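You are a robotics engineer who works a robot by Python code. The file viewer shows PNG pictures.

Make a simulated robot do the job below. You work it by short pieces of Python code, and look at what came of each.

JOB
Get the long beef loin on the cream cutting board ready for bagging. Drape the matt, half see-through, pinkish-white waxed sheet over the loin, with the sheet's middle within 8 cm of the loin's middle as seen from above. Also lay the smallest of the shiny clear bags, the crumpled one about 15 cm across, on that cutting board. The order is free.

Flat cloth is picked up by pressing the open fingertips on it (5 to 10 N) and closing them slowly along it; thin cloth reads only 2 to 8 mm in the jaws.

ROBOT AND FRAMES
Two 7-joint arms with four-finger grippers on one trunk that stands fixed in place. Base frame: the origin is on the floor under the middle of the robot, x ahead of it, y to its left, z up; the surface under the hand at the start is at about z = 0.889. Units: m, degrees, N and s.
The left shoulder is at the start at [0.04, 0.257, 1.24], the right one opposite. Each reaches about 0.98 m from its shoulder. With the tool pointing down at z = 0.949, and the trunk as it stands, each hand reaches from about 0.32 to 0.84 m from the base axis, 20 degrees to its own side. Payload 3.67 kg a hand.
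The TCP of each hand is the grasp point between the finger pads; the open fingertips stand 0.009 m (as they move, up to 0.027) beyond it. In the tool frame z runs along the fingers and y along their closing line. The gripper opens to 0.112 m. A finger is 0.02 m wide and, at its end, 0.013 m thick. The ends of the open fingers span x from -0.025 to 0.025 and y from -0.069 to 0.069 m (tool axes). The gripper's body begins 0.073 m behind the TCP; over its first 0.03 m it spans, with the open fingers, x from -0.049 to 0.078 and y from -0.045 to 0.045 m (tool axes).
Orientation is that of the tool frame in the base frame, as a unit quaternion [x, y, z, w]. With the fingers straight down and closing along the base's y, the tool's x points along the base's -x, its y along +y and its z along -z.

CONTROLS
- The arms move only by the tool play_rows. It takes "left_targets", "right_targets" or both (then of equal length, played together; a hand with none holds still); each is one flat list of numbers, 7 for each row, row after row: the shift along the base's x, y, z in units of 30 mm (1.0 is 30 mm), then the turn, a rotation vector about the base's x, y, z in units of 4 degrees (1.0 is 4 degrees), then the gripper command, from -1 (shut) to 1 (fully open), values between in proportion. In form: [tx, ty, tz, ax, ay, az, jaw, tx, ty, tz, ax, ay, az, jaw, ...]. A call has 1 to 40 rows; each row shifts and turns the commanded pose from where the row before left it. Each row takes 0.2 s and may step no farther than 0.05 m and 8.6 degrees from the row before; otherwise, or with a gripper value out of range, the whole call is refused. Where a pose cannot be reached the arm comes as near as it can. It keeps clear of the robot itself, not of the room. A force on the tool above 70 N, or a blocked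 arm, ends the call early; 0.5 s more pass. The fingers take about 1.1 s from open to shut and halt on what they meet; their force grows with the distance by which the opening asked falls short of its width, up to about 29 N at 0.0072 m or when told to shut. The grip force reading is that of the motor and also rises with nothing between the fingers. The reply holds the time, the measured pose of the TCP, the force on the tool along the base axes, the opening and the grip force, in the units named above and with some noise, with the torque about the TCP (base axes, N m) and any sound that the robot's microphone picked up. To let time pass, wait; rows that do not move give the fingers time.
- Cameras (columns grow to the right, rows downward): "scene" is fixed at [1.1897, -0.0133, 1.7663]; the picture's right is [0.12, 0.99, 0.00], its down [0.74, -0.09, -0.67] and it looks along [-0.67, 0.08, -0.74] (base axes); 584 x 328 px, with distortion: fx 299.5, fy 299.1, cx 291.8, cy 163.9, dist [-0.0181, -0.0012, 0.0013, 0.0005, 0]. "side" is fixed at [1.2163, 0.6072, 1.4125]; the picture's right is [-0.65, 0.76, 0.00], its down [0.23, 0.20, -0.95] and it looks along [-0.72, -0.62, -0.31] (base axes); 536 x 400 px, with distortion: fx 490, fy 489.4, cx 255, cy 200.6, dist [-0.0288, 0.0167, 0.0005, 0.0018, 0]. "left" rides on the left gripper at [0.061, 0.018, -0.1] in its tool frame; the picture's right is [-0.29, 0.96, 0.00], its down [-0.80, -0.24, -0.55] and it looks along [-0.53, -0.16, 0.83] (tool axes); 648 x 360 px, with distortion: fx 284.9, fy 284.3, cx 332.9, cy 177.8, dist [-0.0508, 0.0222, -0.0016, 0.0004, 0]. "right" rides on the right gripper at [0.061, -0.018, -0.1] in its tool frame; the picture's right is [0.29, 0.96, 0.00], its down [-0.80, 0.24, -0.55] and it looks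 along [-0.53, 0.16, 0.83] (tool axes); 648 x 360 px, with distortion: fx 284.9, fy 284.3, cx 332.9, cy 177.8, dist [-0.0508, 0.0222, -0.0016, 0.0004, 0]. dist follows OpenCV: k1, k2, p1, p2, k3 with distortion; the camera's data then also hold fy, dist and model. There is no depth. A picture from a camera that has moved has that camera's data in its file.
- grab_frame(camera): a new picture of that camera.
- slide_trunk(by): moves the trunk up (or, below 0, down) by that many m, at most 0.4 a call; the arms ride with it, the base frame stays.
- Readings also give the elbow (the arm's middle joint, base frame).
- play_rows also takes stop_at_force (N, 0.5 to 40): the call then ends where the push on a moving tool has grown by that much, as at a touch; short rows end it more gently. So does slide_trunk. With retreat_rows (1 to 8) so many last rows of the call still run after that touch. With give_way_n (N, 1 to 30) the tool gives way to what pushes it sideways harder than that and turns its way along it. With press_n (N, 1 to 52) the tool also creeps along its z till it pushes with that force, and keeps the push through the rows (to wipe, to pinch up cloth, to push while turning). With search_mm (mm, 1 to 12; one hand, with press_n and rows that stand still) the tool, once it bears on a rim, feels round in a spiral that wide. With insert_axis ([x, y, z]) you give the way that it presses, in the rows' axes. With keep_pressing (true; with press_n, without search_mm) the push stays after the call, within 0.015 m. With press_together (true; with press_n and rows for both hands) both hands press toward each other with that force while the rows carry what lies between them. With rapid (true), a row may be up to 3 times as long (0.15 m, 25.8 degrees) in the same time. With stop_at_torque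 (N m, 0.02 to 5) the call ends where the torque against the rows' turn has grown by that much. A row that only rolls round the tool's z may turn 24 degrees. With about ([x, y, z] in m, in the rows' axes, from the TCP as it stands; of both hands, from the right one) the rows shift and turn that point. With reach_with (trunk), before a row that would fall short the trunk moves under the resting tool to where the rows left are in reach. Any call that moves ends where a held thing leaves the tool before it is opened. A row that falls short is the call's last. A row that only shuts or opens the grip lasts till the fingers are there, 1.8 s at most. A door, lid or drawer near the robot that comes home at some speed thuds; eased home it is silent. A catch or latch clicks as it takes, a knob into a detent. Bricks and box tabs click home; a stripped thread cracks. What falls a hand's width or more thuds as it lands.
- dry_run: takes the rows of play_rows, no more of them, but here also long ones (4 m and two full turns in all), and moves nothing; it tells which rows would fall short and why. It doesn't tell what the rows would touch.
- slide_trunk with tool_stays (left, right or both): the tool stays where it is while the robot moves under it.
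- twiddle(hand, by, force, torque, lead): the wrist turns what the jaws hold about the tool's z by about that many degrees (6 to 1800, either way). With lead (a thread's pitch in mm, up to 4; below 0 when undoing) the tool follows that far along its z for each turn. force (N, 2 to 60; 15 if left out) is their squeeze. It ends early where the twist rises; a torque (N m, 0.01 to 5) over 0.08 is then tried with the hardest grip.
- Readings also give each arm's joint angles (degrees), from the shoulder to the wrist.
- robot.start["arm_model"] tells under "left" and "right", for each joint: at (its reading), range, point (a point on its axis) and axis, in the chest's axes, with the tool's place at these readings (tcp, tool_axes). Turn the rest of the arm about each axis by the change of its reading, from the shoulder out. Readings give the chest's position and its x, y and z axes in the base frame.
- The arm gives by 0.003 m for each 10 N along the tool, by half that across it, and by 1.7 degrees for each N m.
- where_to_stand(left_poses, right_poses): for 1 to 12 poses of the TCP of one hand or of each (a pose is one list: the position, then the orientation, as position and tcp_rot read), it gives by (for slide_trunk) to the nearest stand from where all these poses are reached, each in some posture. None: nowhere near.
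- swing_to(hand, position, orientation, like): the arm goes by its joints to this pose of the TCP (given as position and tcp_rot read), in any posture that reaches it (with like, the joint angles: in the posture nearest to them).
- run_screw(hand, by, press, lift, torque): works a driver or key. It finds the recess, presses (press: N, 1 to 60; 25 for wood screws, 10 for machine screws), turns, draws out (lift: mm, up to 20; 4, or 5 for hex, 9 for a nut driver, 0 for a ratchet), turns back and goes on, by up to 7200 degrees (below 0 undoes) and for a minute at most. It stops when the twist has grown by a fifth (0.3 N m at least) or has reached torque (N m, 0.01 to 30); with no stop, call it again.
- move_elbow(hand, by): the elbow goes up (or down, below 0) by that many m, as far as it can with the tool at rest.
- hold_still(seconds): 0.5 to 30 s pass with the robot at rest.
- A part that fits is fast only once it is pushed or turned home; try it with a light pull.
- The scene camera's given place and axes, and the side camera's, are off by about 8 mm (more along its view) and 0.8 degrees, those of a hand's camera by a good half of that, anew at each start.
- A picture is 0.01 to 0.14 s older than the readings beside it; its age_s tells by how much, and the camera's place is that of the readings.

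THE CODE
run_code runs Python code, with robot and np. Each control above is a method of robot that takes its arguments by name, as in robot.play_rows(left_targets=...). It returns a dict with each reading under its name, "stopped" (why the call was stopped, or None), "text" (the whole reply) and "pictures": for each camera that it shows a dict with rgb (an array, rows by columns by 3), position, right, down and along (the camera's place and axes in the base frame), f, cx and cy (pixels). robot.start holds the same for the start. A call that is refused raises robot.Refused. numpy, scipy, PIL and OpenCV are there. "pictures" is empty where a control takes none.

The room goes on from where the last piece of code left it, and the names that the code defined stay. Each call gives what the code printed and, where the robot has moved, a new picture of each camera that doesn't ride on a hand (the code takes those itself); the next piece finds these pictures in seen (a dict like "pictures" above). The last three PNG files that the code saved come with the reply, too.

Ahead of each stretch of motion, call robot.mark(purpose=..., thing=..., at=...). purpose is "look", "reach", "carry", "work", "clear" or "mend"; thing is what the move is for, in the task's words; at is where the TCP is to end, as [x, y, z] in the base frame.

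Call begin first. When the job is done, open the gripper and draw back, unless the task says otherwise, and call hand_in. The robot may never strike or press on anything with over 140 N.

Request:
begin()

```text
The code runs in /workdir/runs/start0.
t: 0.0
left_position: [0.5237, 0.2749, 1.2918]
left_tcp_rot: [0.0, 1.0, 0.0, 0.0]
left_ft_force: [0.3, -0.1, -1.2]
left_torque: [-0.04, -0.01, 0.02]
left_finger_gap: 0.112
left_grasp_force: 0.0
left_joint angles: [-24.7, 137.1, 42.5, 95.9, 132.2, -92.2, 34.3]
left_elbow: [0.1742, 0.4802, 1.478]
right_position: [0.5522, -0.1922, 1.3058]
right_tcp_rot: [0.001, 1.0, 0.0, 0.0]
right_ft_force: [0.0, -0.8, 0.7]
right_torque: [0.03, 0.04, 0.02]
right_finger_gap: 0.112
right_grasp_force: 0.1
right_joint angles: [111.5, 40.2, -78.5, 87.6, -73.3, 115.2, -127.1]
right_elbow: [0.3077, -0.4574, 1.3531]
trunk travel left (down, up): [-0.361, 0.153]
chest position: [0.005, -0.0004, 1.2397]
chest axes: [[1.0, 0.0, -0.0045], [0.0, 1.0, -0.0003], [0.0045, 0.0003, 1.0]]
at 0 s; pictures: scene, side
```

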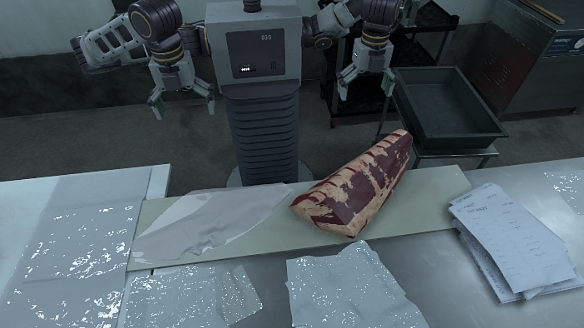

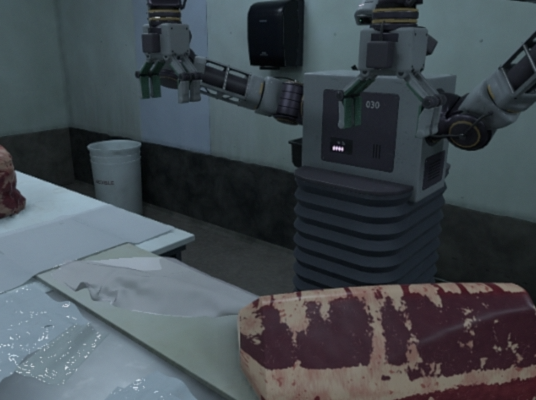

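```python
from PIL import Image
import cv2
print(robot.start.keys())
P={}
for c in ['scene','side','left','right']:
    r=robot.grab_frame(camera=c)
    P[c]=r['pictures'][c]
    print(c,{k:v for k,v in P[c].items() if k!='rgb'})
def save(p,name,s=2,box=None):
    a=p['rgb'] if isinstance(p,dict) else p
    if box: a=a[box[1]:box[3],box[0]:box[2]]
    im=Image.fromarray(np.asarray(a).astype(np.uint8)); im=im.resize((int(im.width*s),int(im.height*s)),Image.BICUBIC); im.save(name)
save(P['scene'],'a.png',3);save(P['left'],'b.png',2.5);save(P['right'],'c.png',2.5)
```

```text
dict_keys(['stopped', 'text', 't', 'left_position', 'left_tcp_rot', 'left_ft_force', 'left_torque', 'left_finger_gap', 'left_grasp_force', 'left_joint angles', 'left_elbow', 'right_position', 'right_tcp_rot', 'right_ft_force', 'right_torque', 'right_finger_gap', 'right_grasp_force', 'right_joint angles', 'right_elbow', 'trunk travel left (down, up)', 'chest position', 'chest axes', 'pictures', 'arm_model'])
scene {'position': array([ 1.1897, -0.0133,  1.7663]), 'right': array([0.1226, 0.9925, 0.    ]), 'down': array([ 0.7356, -0.0909, -0.6713]), 'along': array([-0.6662,  0.0823, -0.7412]), 'f': 299.5, 'cx': 291.8, 'cy': 163.9, 'fy': 299.1, 'dist': array([-0.0181, -0.0012,  0.0013,  0.0005,  0.    ]), 'model': 'radial', 'age_s': 0.093}
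side {'position': array([1.2163, 0.6072, 1.4125]), 'right': array([-0.6546,  0.756 ,  0.    ]), 'down': array([ 0.2348,  0.2033, -0.9505]), 'along': array([-0.7186, -0.6222, -0.3106]), 'f': 490.0, 'cx': 255.0, 'cy': 200.6, 'fy': 489.4, 'dist': array([-0.0288,  0.0167,  0.0005,  0.0018,  0.    ]), 'model': 'radial', 'age_s': 0.085}
left {'position': array([0.4631, 0.2949, 1.3891]), 'right': array([ 2.893e-01,  9.573e-01, -6.000e-04]), 'down': array([ 0.7971, -0.2405,  0.5539]), 'along': array([ 0.5299, -0.1608, -0.8326]), 'f': 284.9, 'cx': 332.9, 'cy': 177.8, 'fy': 284.3, 'dist': array([-0.0508,  0.0222, -0.0016,  0.0004,  0.    ]), 'model': 'radial', 'age_s': 0.089}
right {'position': array([ 0.4912, -0.2095,  1.4071]), 'right': array([-2.873e-01,  9.578e-01, -2.000e-04]), 'down': array([0.7976, 0.2394, 0.5535]), 'along': array([ 0.5302,  0.1589, -0.8328]), 'f': 284.9, 'cx': 332.9, 'cy': 177.8, 'fy': 284.3, 'dist': array([-0.0508,  0.0222, -0.0016,  0.0004,  0.    ]), 'model': 'radial', 'age_s': 0.083}
at 0 s; pictures: a.png, b.png, c.png
```

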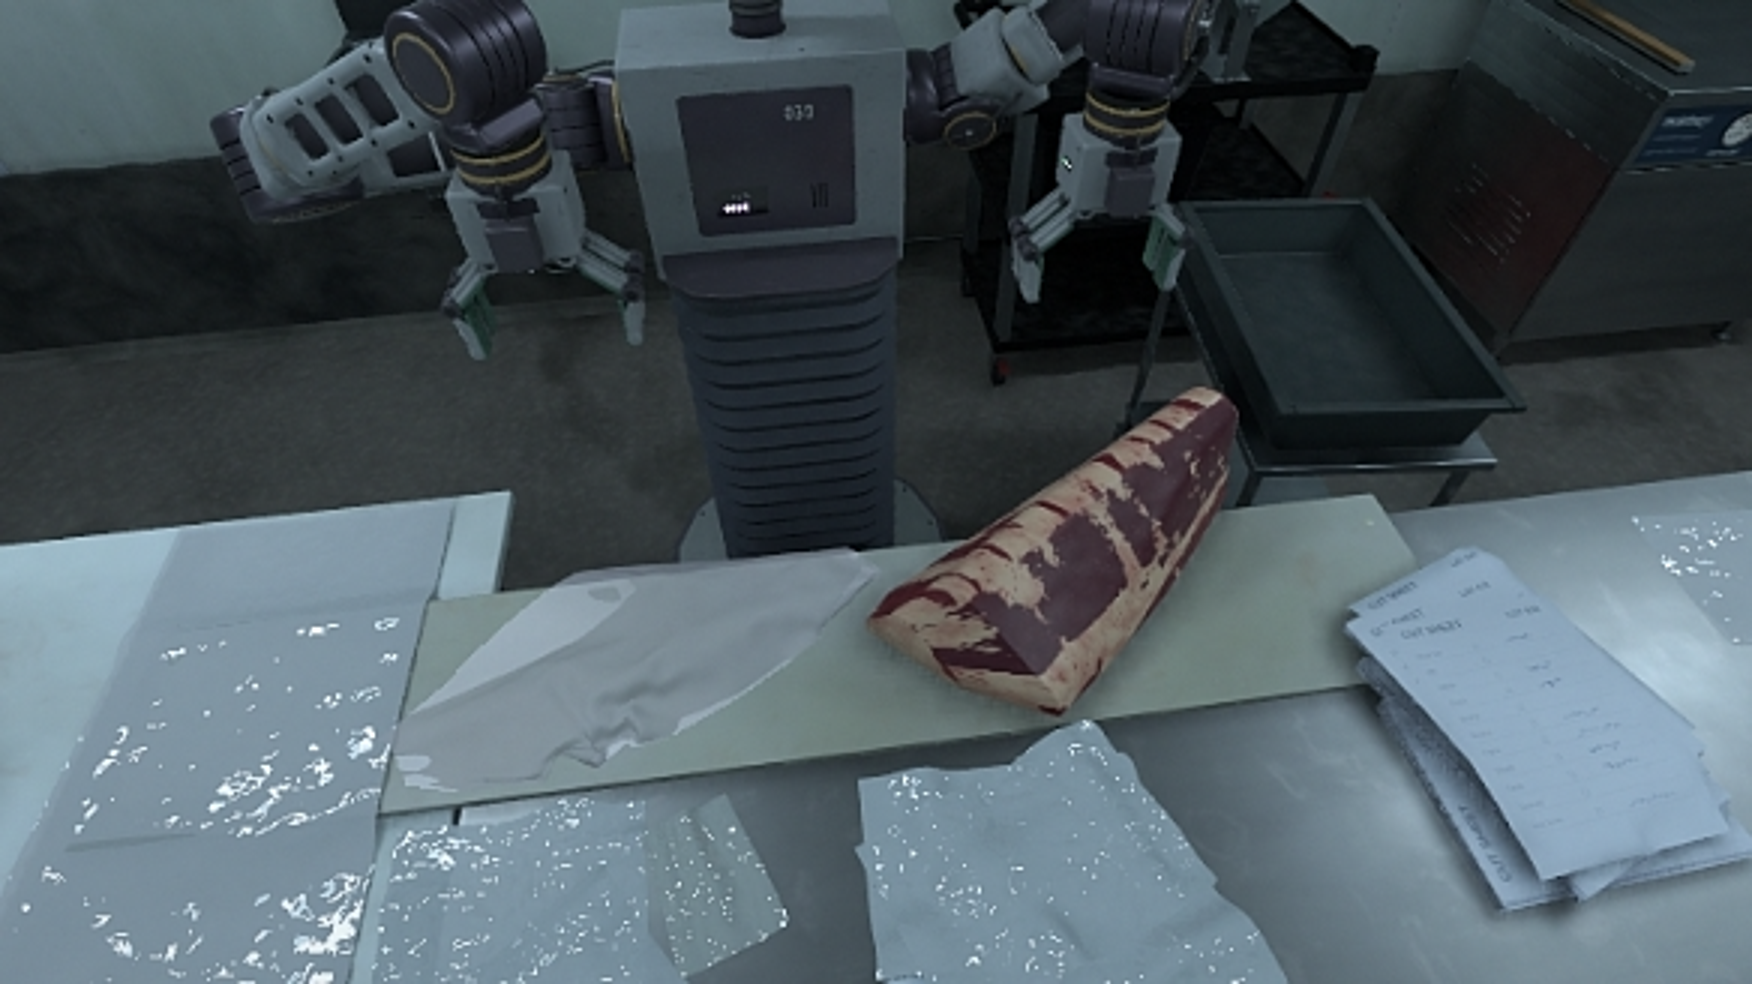

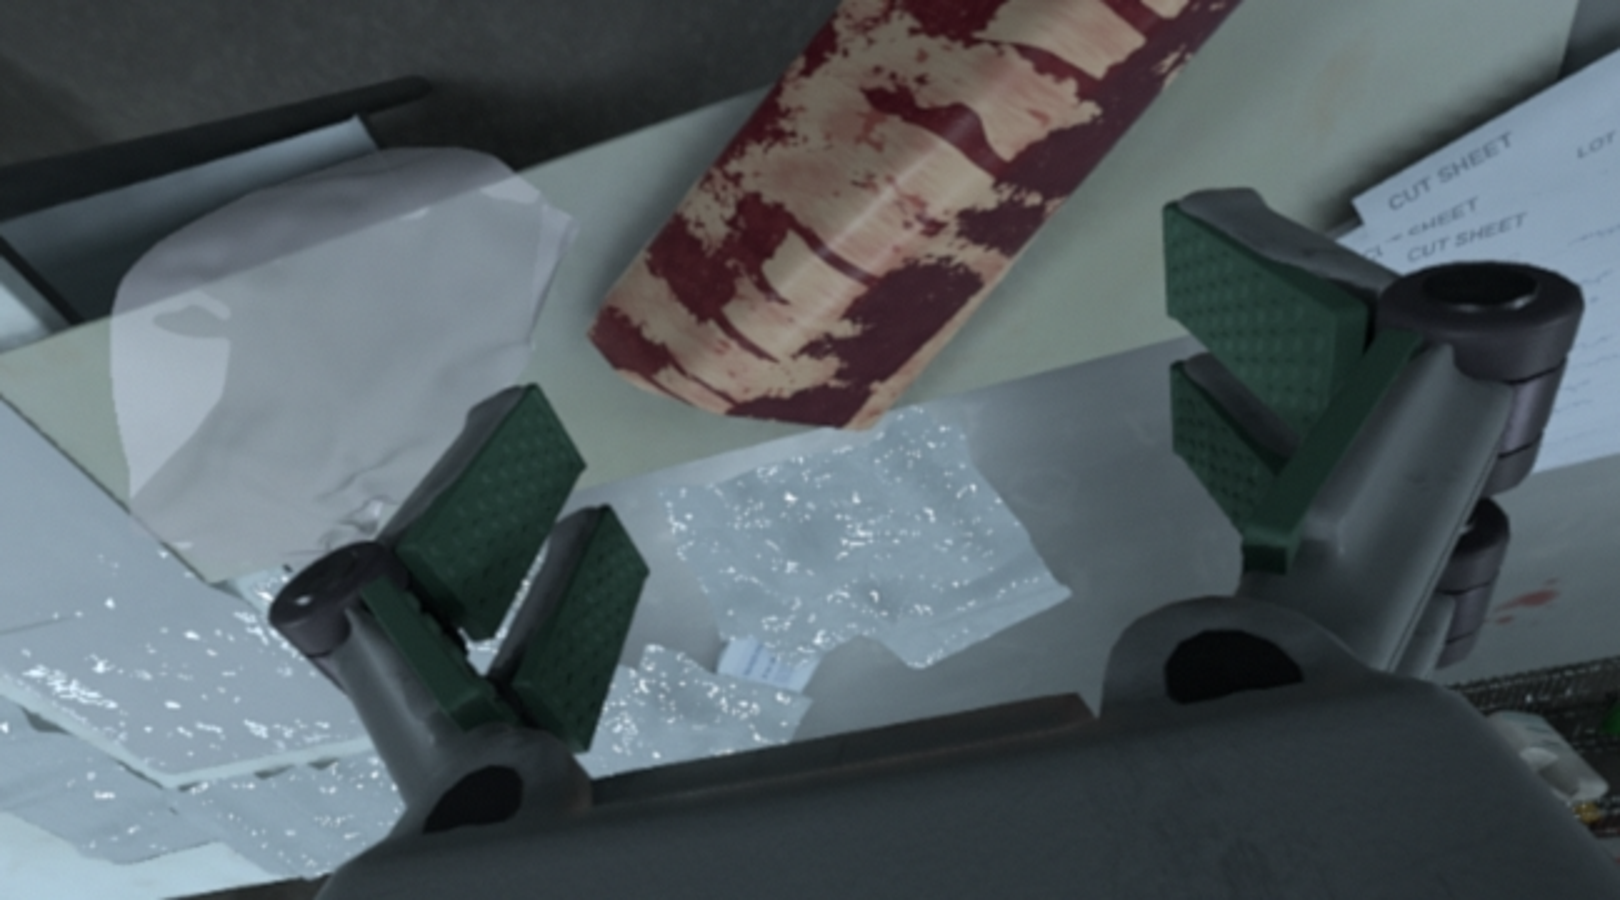

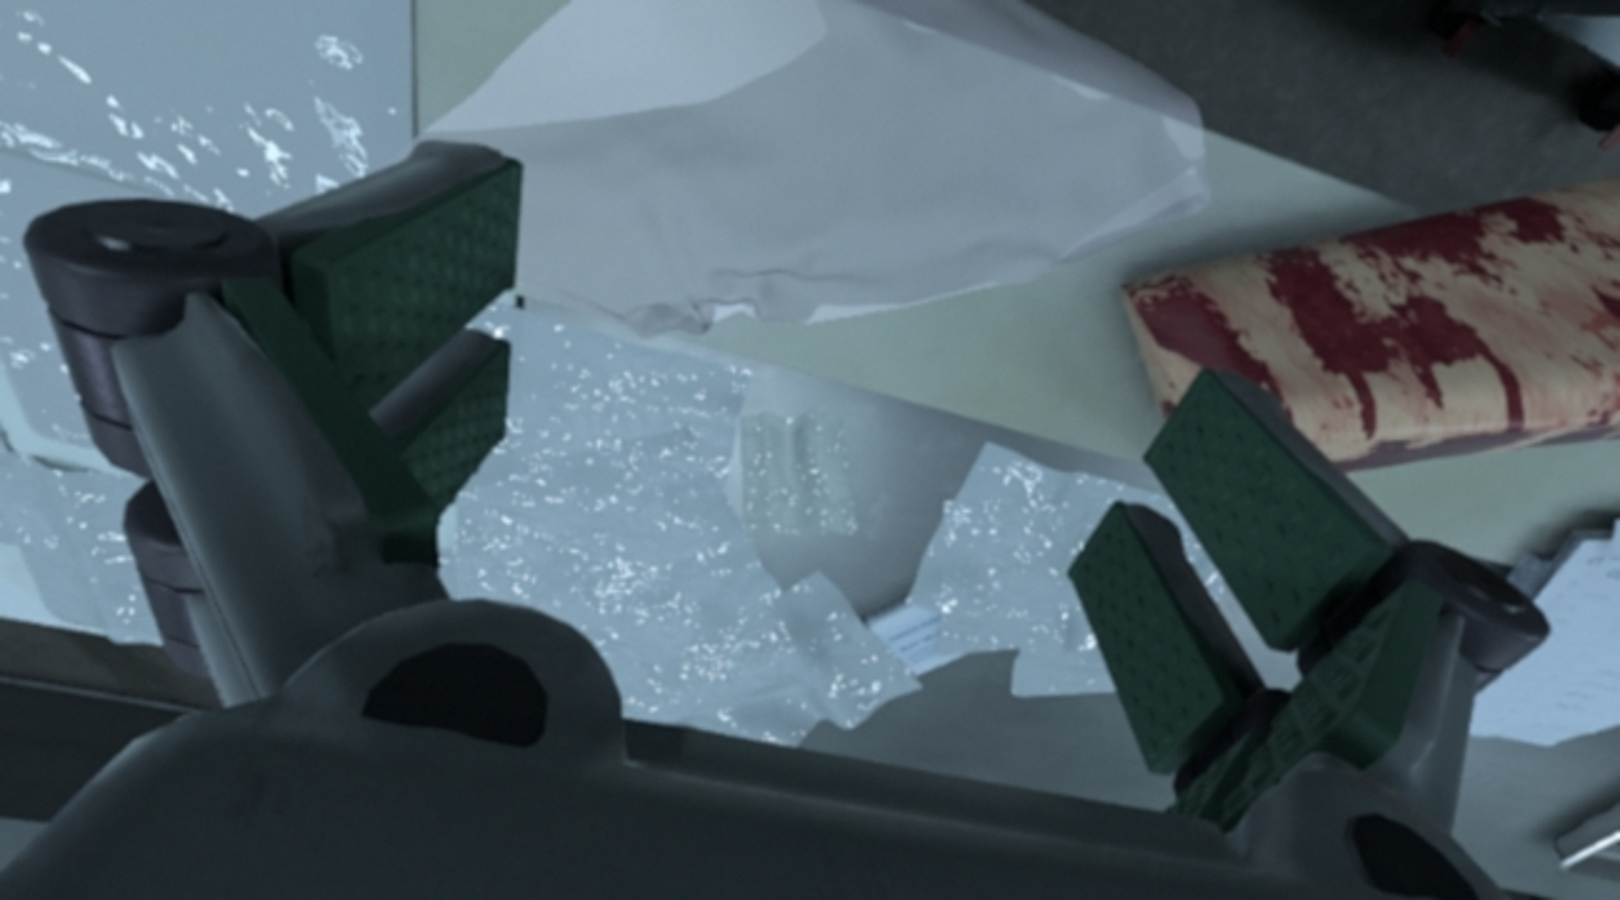

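```python
def proj(p,X):
    X=np.asarray(X,float); d=X-p['position']
    x=d@p['right'];y=d@p['down'];z=d@p['along']
    x=x/z;y=y/z;k1,k2,p1,p2,k3=p['dist'];r2=x*x+y*y
    f=1+k1*r2+k2*r2*r2+k3*r2**3
    xd=x*f+2*p1*x*y+p2*(r2+2*x*x); yd=y*f+p1*(r2+2*y*y)+2*p2*x*y
    u=p['f']*xd+p['cx'];v=p['fy']*yd+p['cy']
    bad=(z<=0)|(r2>3.5)
    return np.stack([np.where(bad,-100,u),np.where(bad,-100,v)],-1)
def ray(p,u,v):
    K=np.array([[p['f'],0,p['cx']],[0,p['fy'],p['cy']],[0,0,1]])
    q=cv2.undistortPoints(np.array([[[u,v]]],float),K,np.array(p['dist']))[0,0]
    d=q[0]*p['right']+q[1]*p['down']+p['along'];return d/np.linalg.norm(d)
def onz(p,u,v,z):
    d=ray(p,u,v);return p['position']+d*(z-p['position'][2])/d[2]
def tri(obs):
    A=np.zeros((3,3));b=np.zeros(3)
    for p,u,v in obs:
        d=ray(p,u,v);M=np.eye(3)-np.outer(d,d);A+=M;b+=M@p['position']
    X=np.linalg.solve(A,b)
    return X.round(4),[round(float(np.linalg.norm(np.cross(X-p['position'],ray(p,u,v)))),4) for p,u,v in obs]
def top(p,z,name=None,xr=(0.2,1.2),yr=(-0.7,0.7),res=0.001,gain=1.3,grid=0.1):
    xs=np.arange(xr[0],xr[1],res);ys=np.arange(yr[0],yr[1],res)
    Y,X=np.meshgrid(ys,xs);uv=proj(p,np.stack([X,Y,np.full_like(X,z)],-1)).astype(np.float32)
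    im=cv2.remap(np.asarray(p['rgb']).astype(np.uint8),uv[...,0],uv[...,1],cv2.INTER_CUBIC)
    im=np.clip(im*gain,0,255).astype(np.uint8).copy()
    ov=im.copy()
    for x in np.arange(np.ceil(xr[0]/grid-1e-6)*grid,xr[1],grid):
        r=int(round((x-xr[0])/res));cv2.line(ov,(0,r),(im.shape[1],r),(255,255,0),1);cv2.putText(im,'%.2f'%x,(2,r+14),0,0.5,(255,0,0),1);cv2.putText(ov,'%.2f'%x,(2,r+14),0,0.5,(255,0,0),1)
    for y in np.arange(np.ceil(yr[0]/grid-1e-6)*grid,yr[1],grid):
        c=int(round((y-yr[0])/res));cv2.line(ov,(c,0),(c,im.shape[0]),(255,255,0),1);cv2.putText(im,'%.2f'%y,(c+2,30),0,0.5,(255,0,0),1);cv2.putText(ov,'%.2f'%y,(c+2,30),0,0.5,(255,0,0),1)
    im=cv2.addWeighted(im,0.7,ov,0.3,0)
    if name: Image.fromarray(im).save(name)
    return im
top(P['scene'],0.889,'a.png');top(P['left'],0.889,'b.png');top(P['right'],0.889,'c.png');
```

```text
at 0 s; pictures: a.png, b.png, c.png
```

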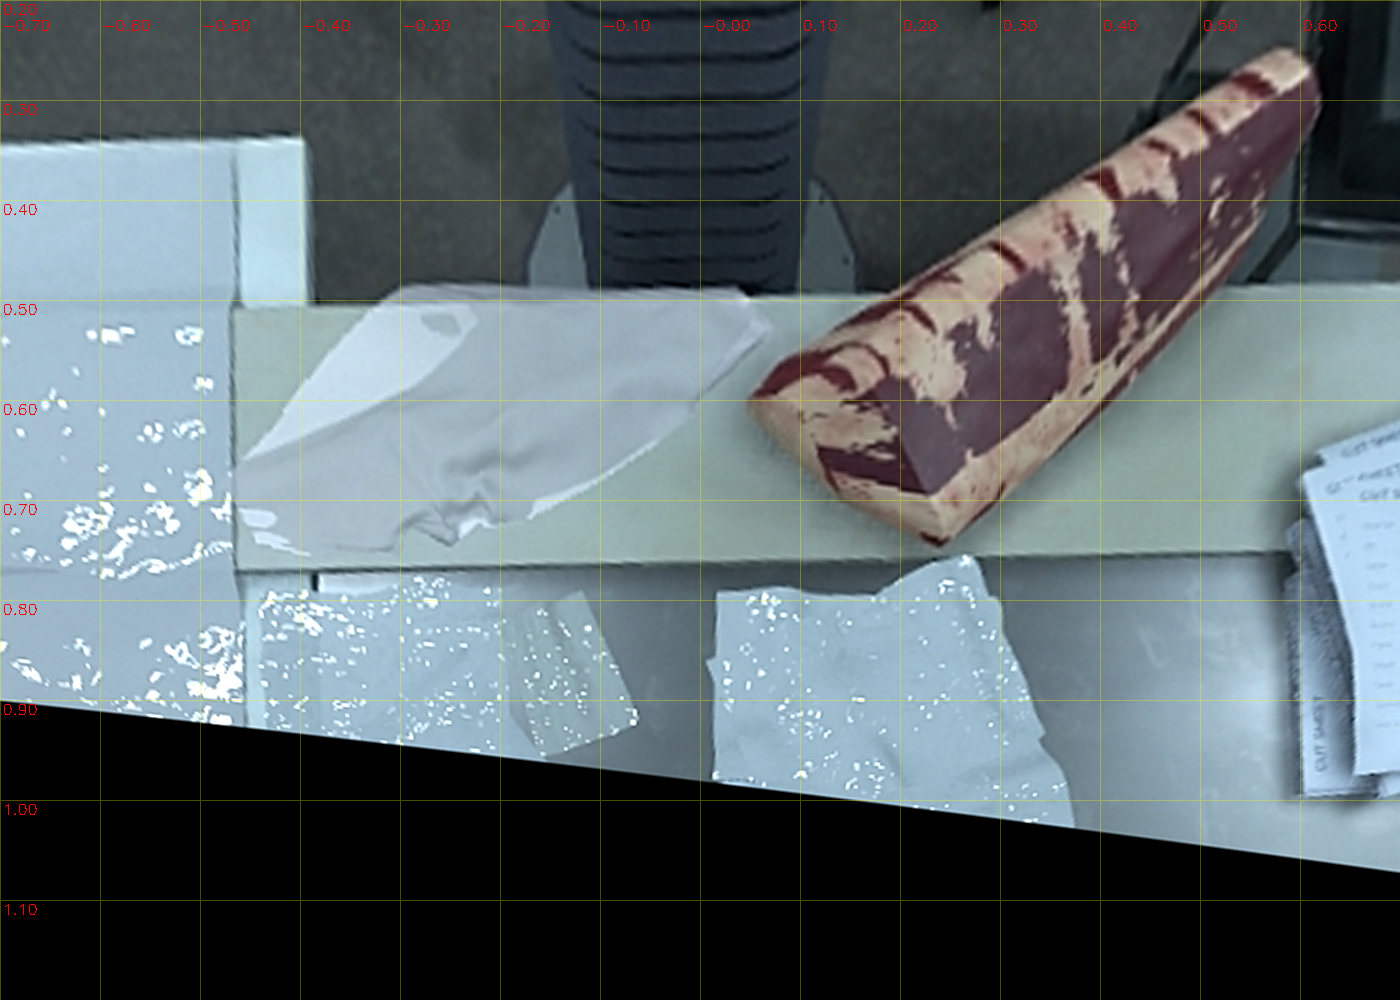

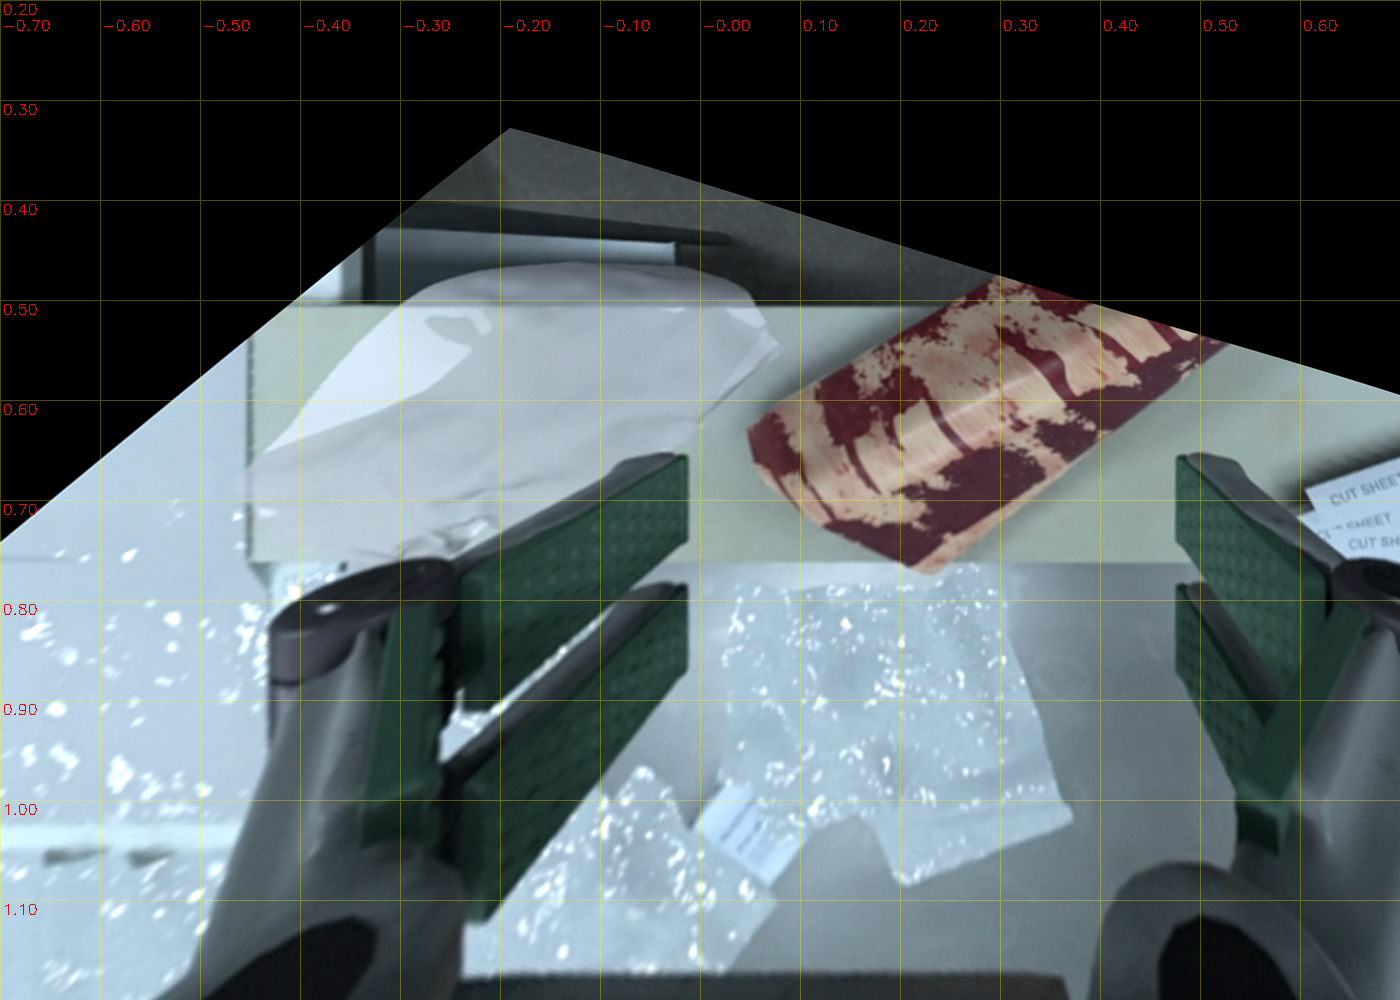

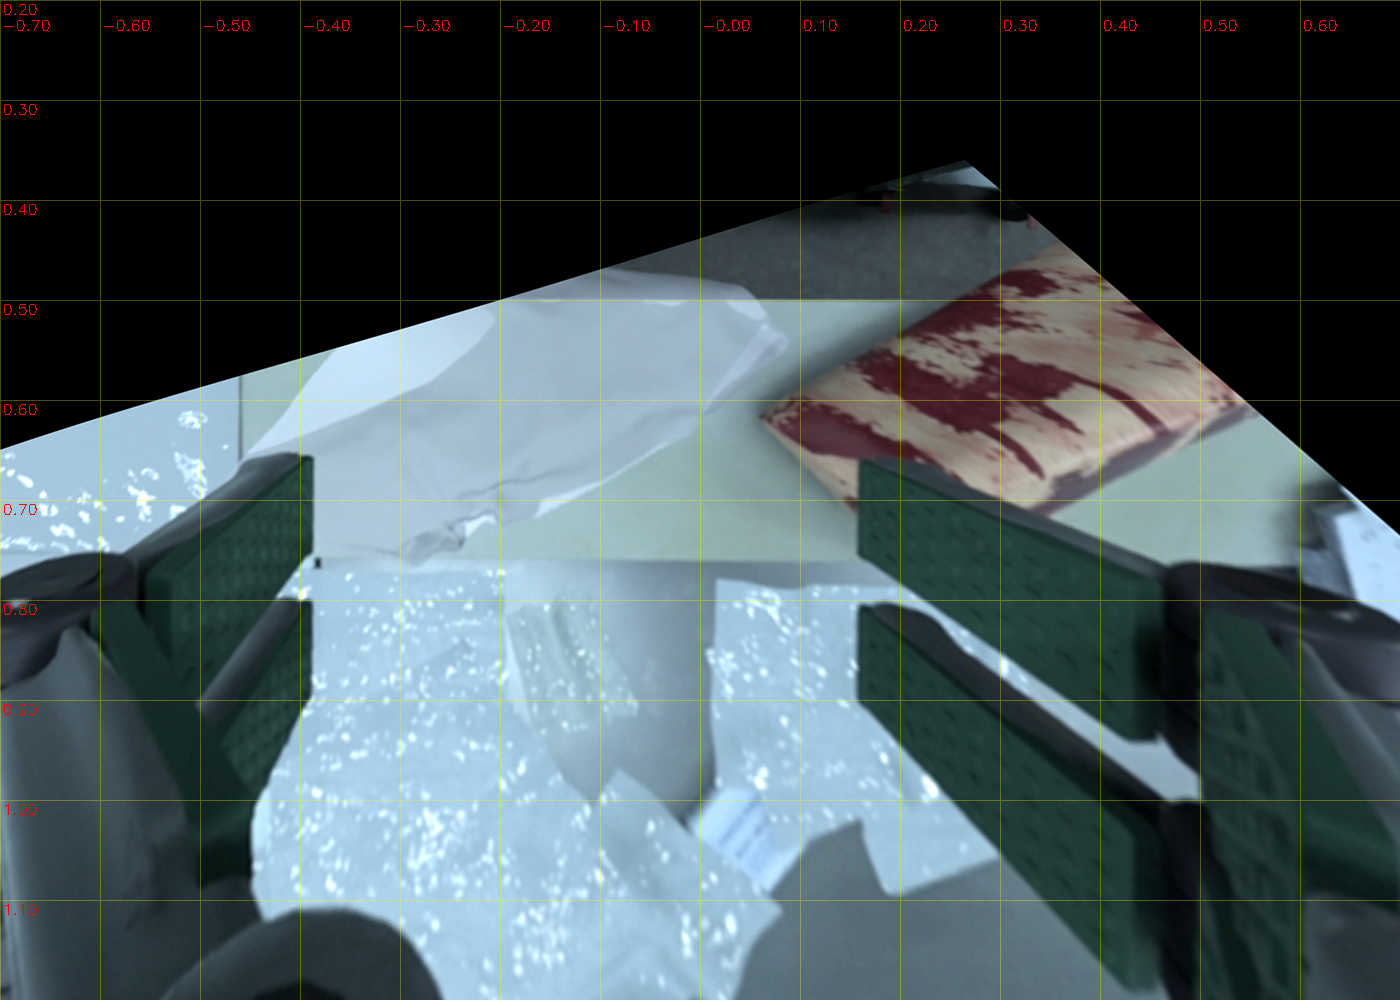

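```python
def avg(c,n=8):
    ps=[robot.grab_frame(camera=c)['pictures'][c] for i in range(n)]
    p=dict(ps[-1]);p['rgb']=np.mean([q['rgb'] for q in ps],0)
    for k in ['position','right','down','along']: p[k]=np.mean([q[k] for q in ps],0)
    return p
P={c:avg(c) for c in ['scene','side','left','right']}
def stretch(im,lo=1,hi=97):
    a,b=np.percentile(im,[lo,hi]);return np.clip((im.astype(float)-a)/(b-a)*255,0,255).astype(np.uint8)
ims=[stretch(top(P[c],0.879,None,(0.72,1.05),(-0.3,0.03),0.0006,1.0,0.05),8,98) for c in ['scene','right','side']]
Image.fromarray(np.hstack(ims)).save('a.png')
save(np.clip(P['side']['rgb']*1.5,0,255),'b.png',3)
print(robot.grab_frame(camera='side')['t'])
```

```text
Traceback (most recent call last):
  File "code3", line 13, in <module>
    print(robot.grab_frame(camera='side')['t'])
          ~~~~~~~~~~~~~~~~~~~~~~~~~~~~~~~^^^^^
KeyError: 't'
at 0 s; pictures: a.png, b.png
```

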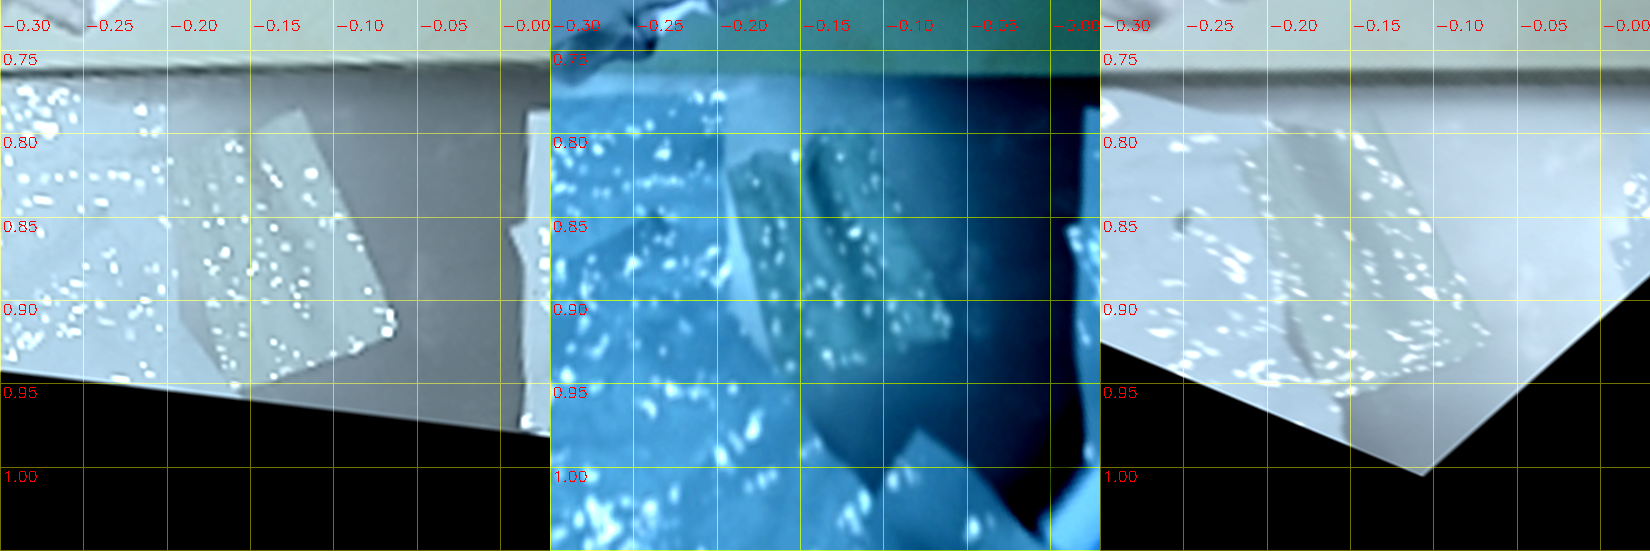

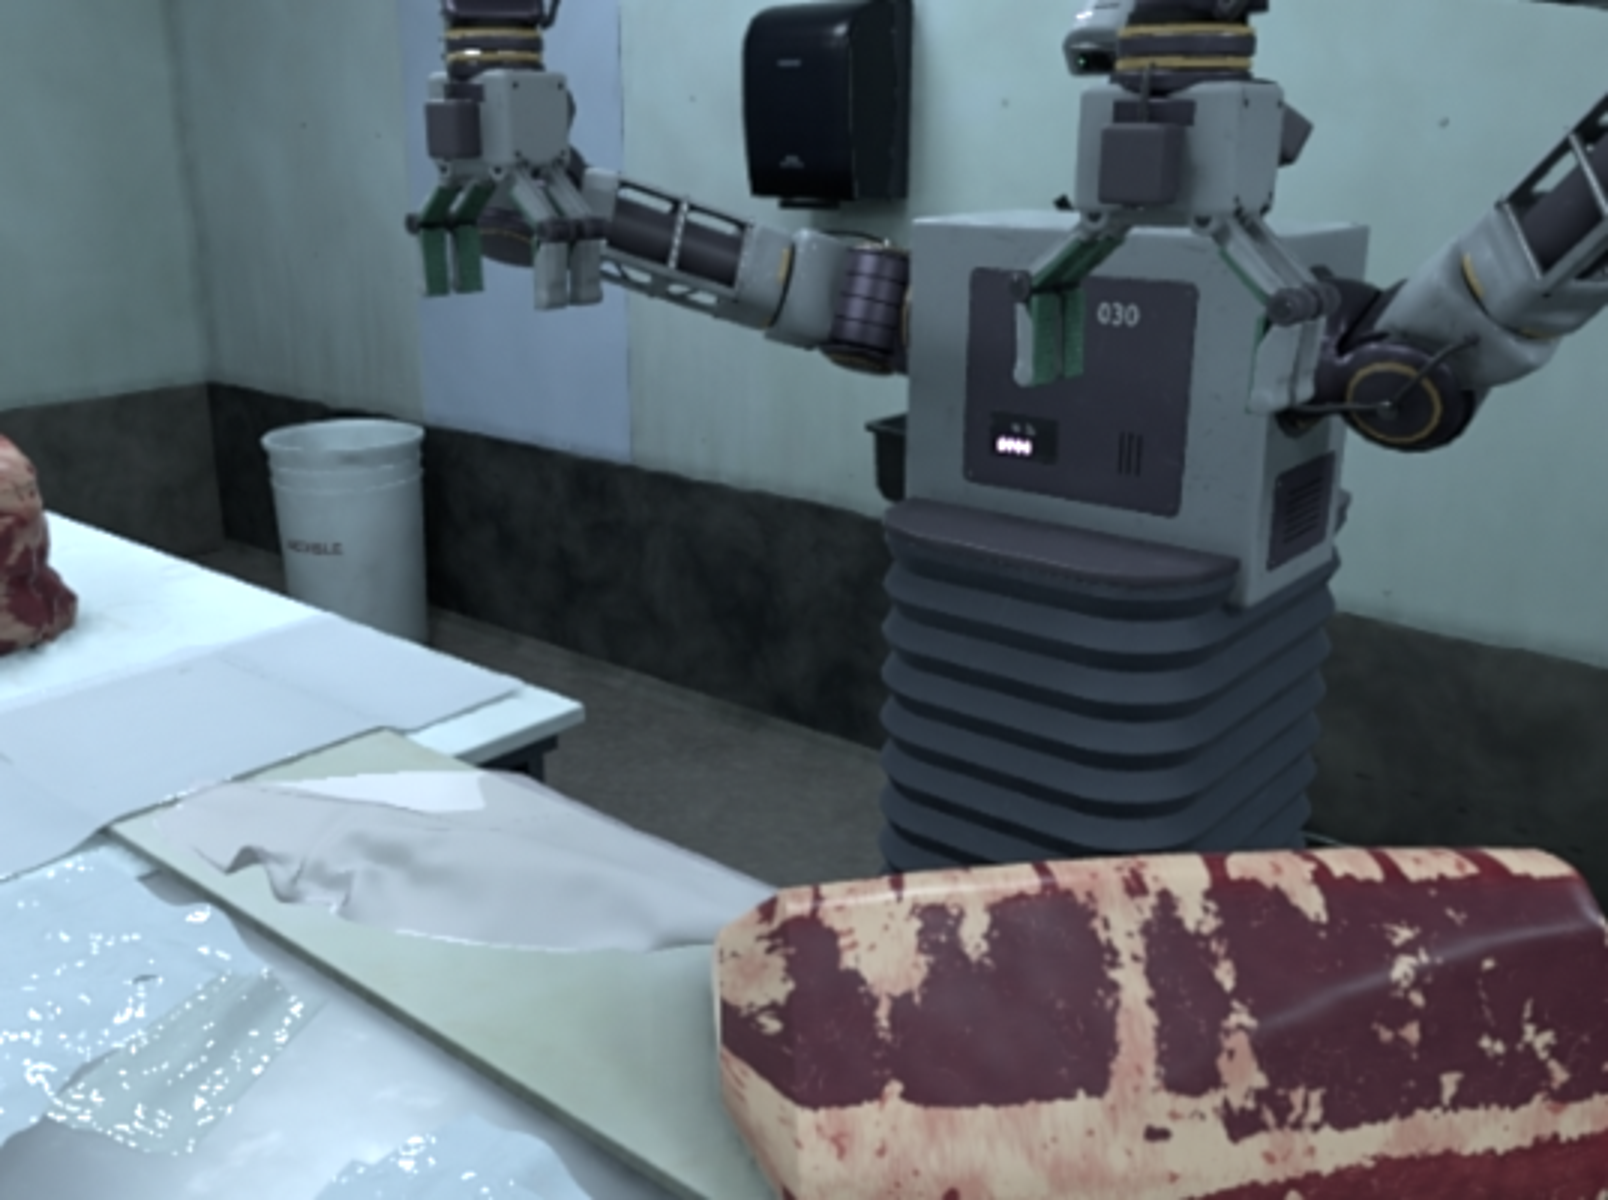

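```python
save(np.clip(P['scene']['rgb']*1.5,0,255),'a.png',9,(280,120,420,245))
save(np.clip(P['side']['rgb']*1.5,0,255),'b.png',5,(230,270,536,400))
save(np.clip(P['left']['rgb']*1.5,0,255),'c.png',5,(220,0,520,190))
```

```text
at 0 s; pictures: a.png, b.png, c.png
```

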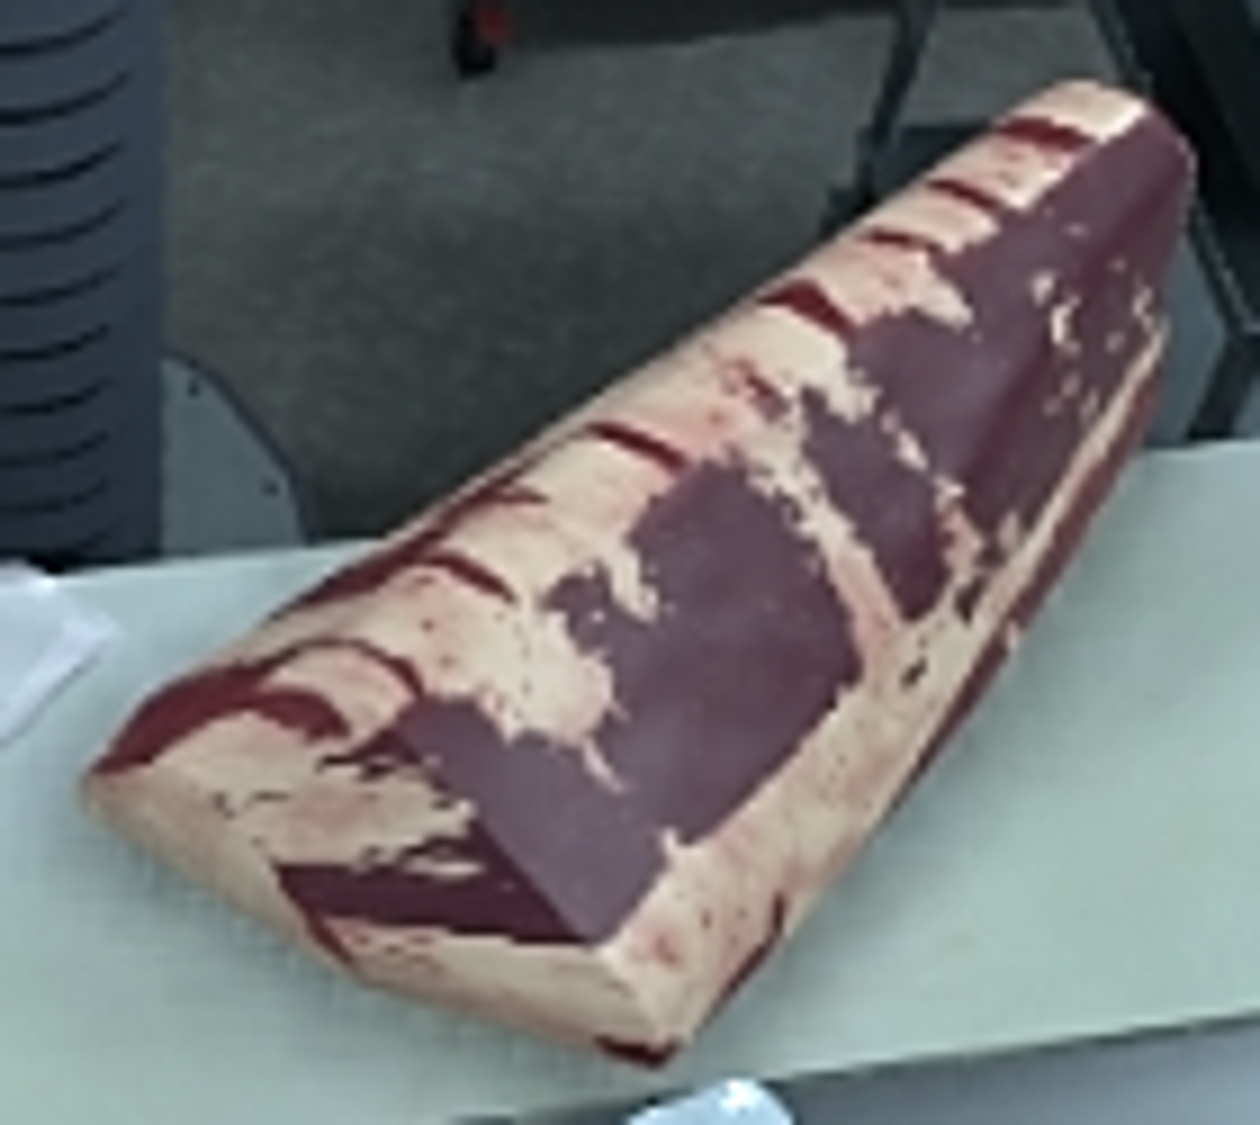

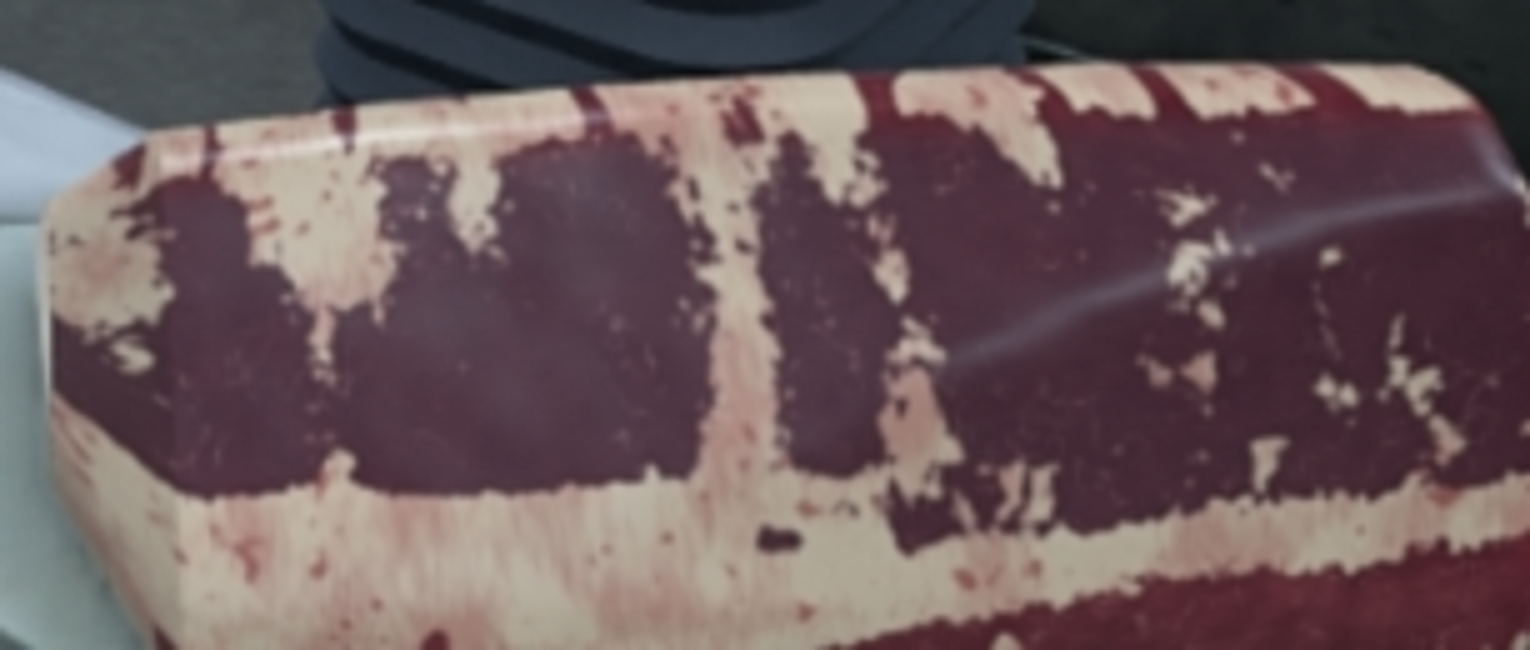

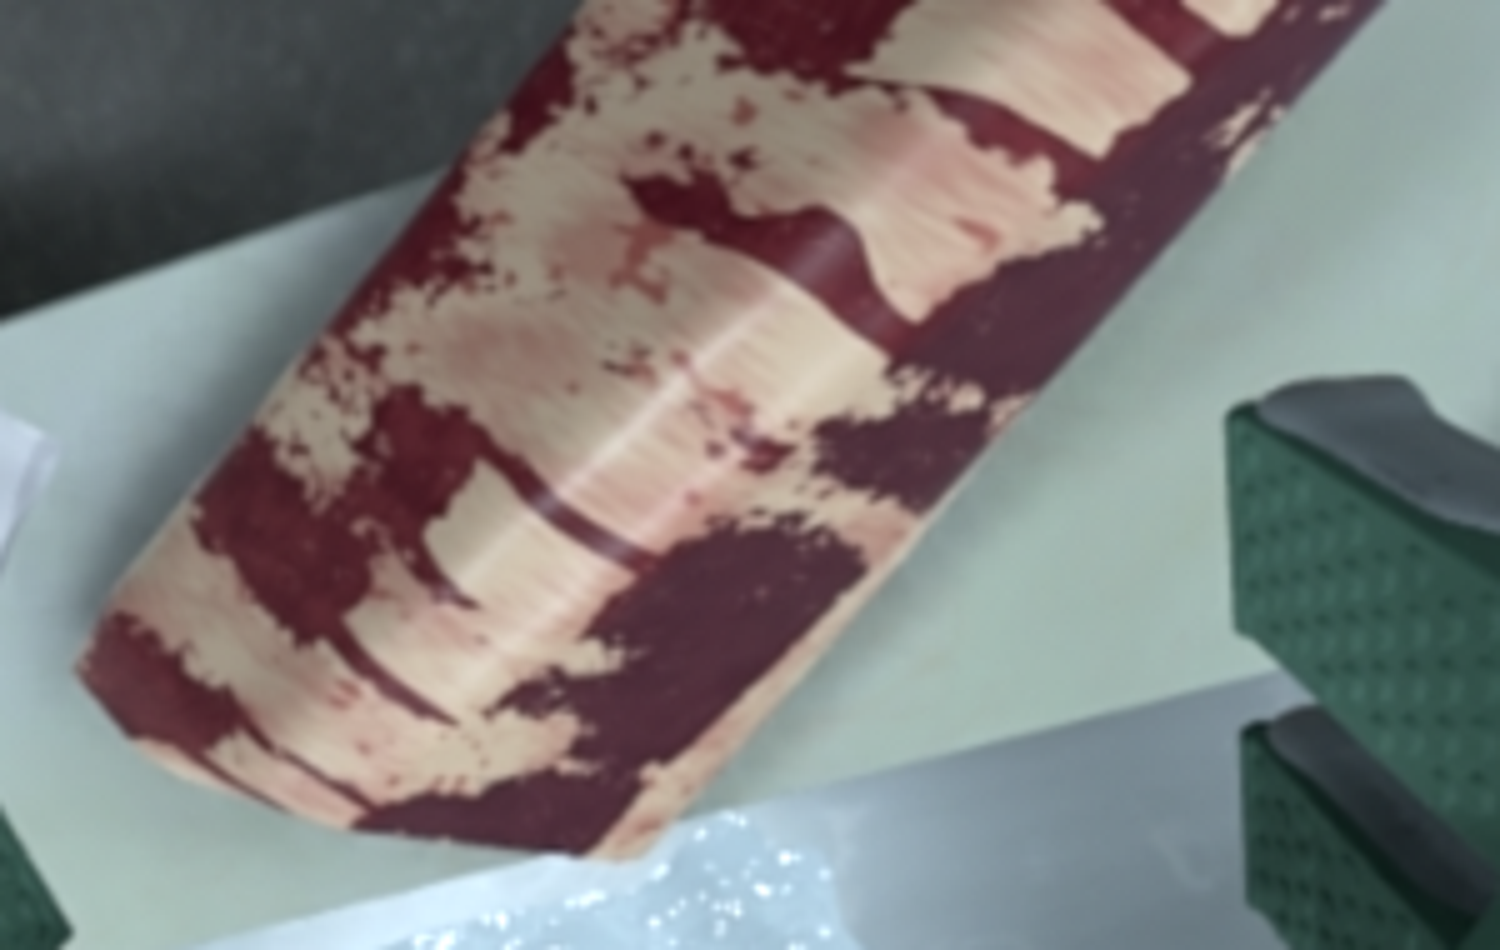

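```python
S=lambda u,v:(P['scene'],280+u/9-.5,120+v/9-.5)
D=lambda u,v:(P['side'],230+u/5-.5,270+v/5-.5)
L=lambda u,v:(P['left'],220+u/5-.5,v/5-.5)
R=lambda u,v:(P['right'],u/2.5-.5,v/2.5-.5)
for n,o in dict(
 stripe1=[S(420,695),D(208,170),L(370,815)],
 stripe2=[S(515,600),D(345,150),L(460,722)],
 stripe3=[S(685,465),D(597,135),L(650,565)],
 stripe4=[S(850,330),D(880,120),L(905,340)],
 stripe6=[S(1000,215),D(1175,115),L(1205,60)],
 stripe7=[S(1095,145),D(1335,103)],
 endtop=[S(1145,105),D(1480,108)],
 nearc=[S(595,945),D(180,495),L(590,852)],
 dot=[S(915,670),D(780,540)],
 spot=[S(1140,300),D(1415,385)],
 corner=[S(85,785),L(75,665),R(1123,288)],
 ).items(): print(n,tri(o))
for u,v in [(660,1065),(360,985),(1000,670),(1145,450),(1170,320)]:
    print(u,v,onz(*S(u,v),0.9).round(3),onz(*S(u,v),0.93).round(3))
for u,v in [(590,0),(440,175),(120,590)]:
    print(u,v,onz(*L(u,v),0.9).round(3),onz(*L(u,v),0.93).round(3))
# board corners
print('board corner', tri([(P['scene'],430/3,601/3),(P['side'],385/3,731/3)]))
print('board corner', tri([(P['scene'],382/3,811/3),(P['side'],110/3,826/3),(P['left'],208/2.5,583/2.5)]))
```

```text
stripe1 (array([0.6608, 0.1643, 1.0045]), [0.0059, 0.0028, 0.0058])
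stripe2 (array([0.6339, 0.2027, 1.0153]), [0.0069, 0.0053, 0.0073])
stripe3 (array([0.5957, 0.2712, 1.0324]), [0.0076, 0.0059, 0.0058])
stripe4 (array([0.553 , 0.3431, 1.0477]), [0.0087, 0.0066, 0.0056])
stripe6 (array([0.5113, 0.413 , 1.0576]), [0.0092, 0.0066, 0.0052])
stripe7 (array([0.4765, 0.4545, 1.0597]), [0.0063, 0.0063])
endtop (array([0.45  , 0.4872, 1.0565]), [0.0037, 0.0037])
nearc (array([0.7318, 0.2158, 0.9442]), [0.0059, 0.0058, 0.0063])
dot (array([0.6301, 0.3593, 0.9434]), [0.0053, 0.0053])
spot (array([0.4882, 0.4914, 0.9821]), [0.0056, 0.0056])
corner (array([0.6162, 0.0519, 0.9069]), [0.0049, 0.0067, 0.0026])
660 1065 [0.751 0.237 0.9  ] [0.766 0.228 0.93 ]
360 985 [0.706 0.137 0.9  ] [0.723 0.132 0.93 ]
1000 670 [0.599 0.416 0.9  ] [0.619 0.401 0.93 ]
1145 450 [0.494 0.518 0.9  ] [0.518 0.5   0.93 ]
1170 320 [0.421 0.558 0.9  ] [0.448 0.539 0.93 ]
590 0 [0.475 0.298 0.9  ] [0.474 0.298 0.93 ]
440 175 [0.506 0.24  0.9  ] [0.504 0.244 0.93 ]
120 590 [0.601 0.083 0.9  ] [0.593 0.096 0.93 ]
board corner (array([ 0.5064, -0.4677,  0.883 ]), [0.0007, 0.0007])
board corner (array([ 0.7671, -0.4632,  0.8838]), [0.0008, 0.0035, 0.0029])
at 0 s; pictures: none, as the robot has not moved
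```

```python
save(stretch(P['left']['rgb'][35:150,30:245]),'a.png',7)
save(stretch(P['right']['rgb'][0:100,330:510]),'b.png',8)
save(stretch(P['scene']['rgb'][170:280,120:305]),'c.png',8)
import pprint;pprint.pprint(robot.start['arm_model'])
```

```text
{'left': {'at': [-24.68, 137.05, 42.54, 95.95, 132.22, -92.2, 34.29],
          'axis': [[0.0, -1.0, -0.0003],
                   [0.9105, 0.0001, -0.4134],
                   [-0.3026, -0.6811, -0.6667],
                   [0.4081, 0.5395, -0.7364],
                   [-0.8253, 0.5629, -0.0451],
                   [-0.5632, -0.8263, -0.005],
                   [-0.0084, -0.0004, 1.0]],
          'point': [[0.0344, 0.1807, 0.0011],
                    [0.0344, 0.2562, 0.0011],
                    [0.0663, 0.328, 0.0714],
                    [0.1686, 0.4796, 0.2392],
                    [0.2868, 0.4279, 0.2668],
                    [0.511, 0.275, 0.279],
                    [0.5115, 0.275, 0.224]],
          'range': [[-66.0, 170.0],
                    [-23.0, 147.0],
                    [-147.0, 147.0],
                    [2.0, 144.0],
                    [-164.0, 164.0],
                    [-115.0, 115.0],
                    [-172.0, 172.0]],
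          'slides': [False, False, False, False, False, False, False],
          'tcp': [0.5129, 0.275, 0.0575],
          'tool_axes': [[-1.0, -0.0002, -0.0084],
                        [-0.0002, 1.0, 0.0004],
                        [0.0084, 0.0004, -1.0]]},
 'right': {'at': [111.49, 40.17, -78.49, 87.59, -73.33, 115.24, -127.13],
           'axis': [[0.0, -1.0, -0.0003],
                    [0.3704, 0.0002, -0.9289],
                    [0.7097, -0.6452, 0.2829],
                    [-0.4825, -0.1526, 0.8625],
                    [0.5427, 0.7208, 0.4312],
                    [-0.797, 0.6039, -0.0064],
                    [0.0082, 0.0003, -1.0]],
           'point': [[0.0344, -0.1814, 0.001],
                     [0.0344, -0.2569, 0.001],
                     [0.1092, -0.3249, 0.0308],
                     [0.3005, -0.4594, 0.114],
                     [0.3921, -0.3891, 0.1777],
                     [0.5395, -0.1933, 0.2948],
                     [0.54, -0.1933, 0.2398]],
           'range': [[-66.0, 170.0],
                     [-23.0, 147.0],
                     [-147.0, 147.0],
                     [2.0, 144.0],
                     [-164.0, 164.0],
                     [-115.0, 115.0],
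                     [-172.0, 172.0]],
           'slides': [False, False, False, False, False, False, False],
           'tcp': [0.5413, -0.1932, 0.0734],
           'tool_axes': [[-1.0, 0.0004, -0.0082],
                         [0.0004, 1.0, 0.0003],
                         [0.0082, 0.0003, -1.0]]}}
at 0 s; pictures: a.png, b.png, c.png
```

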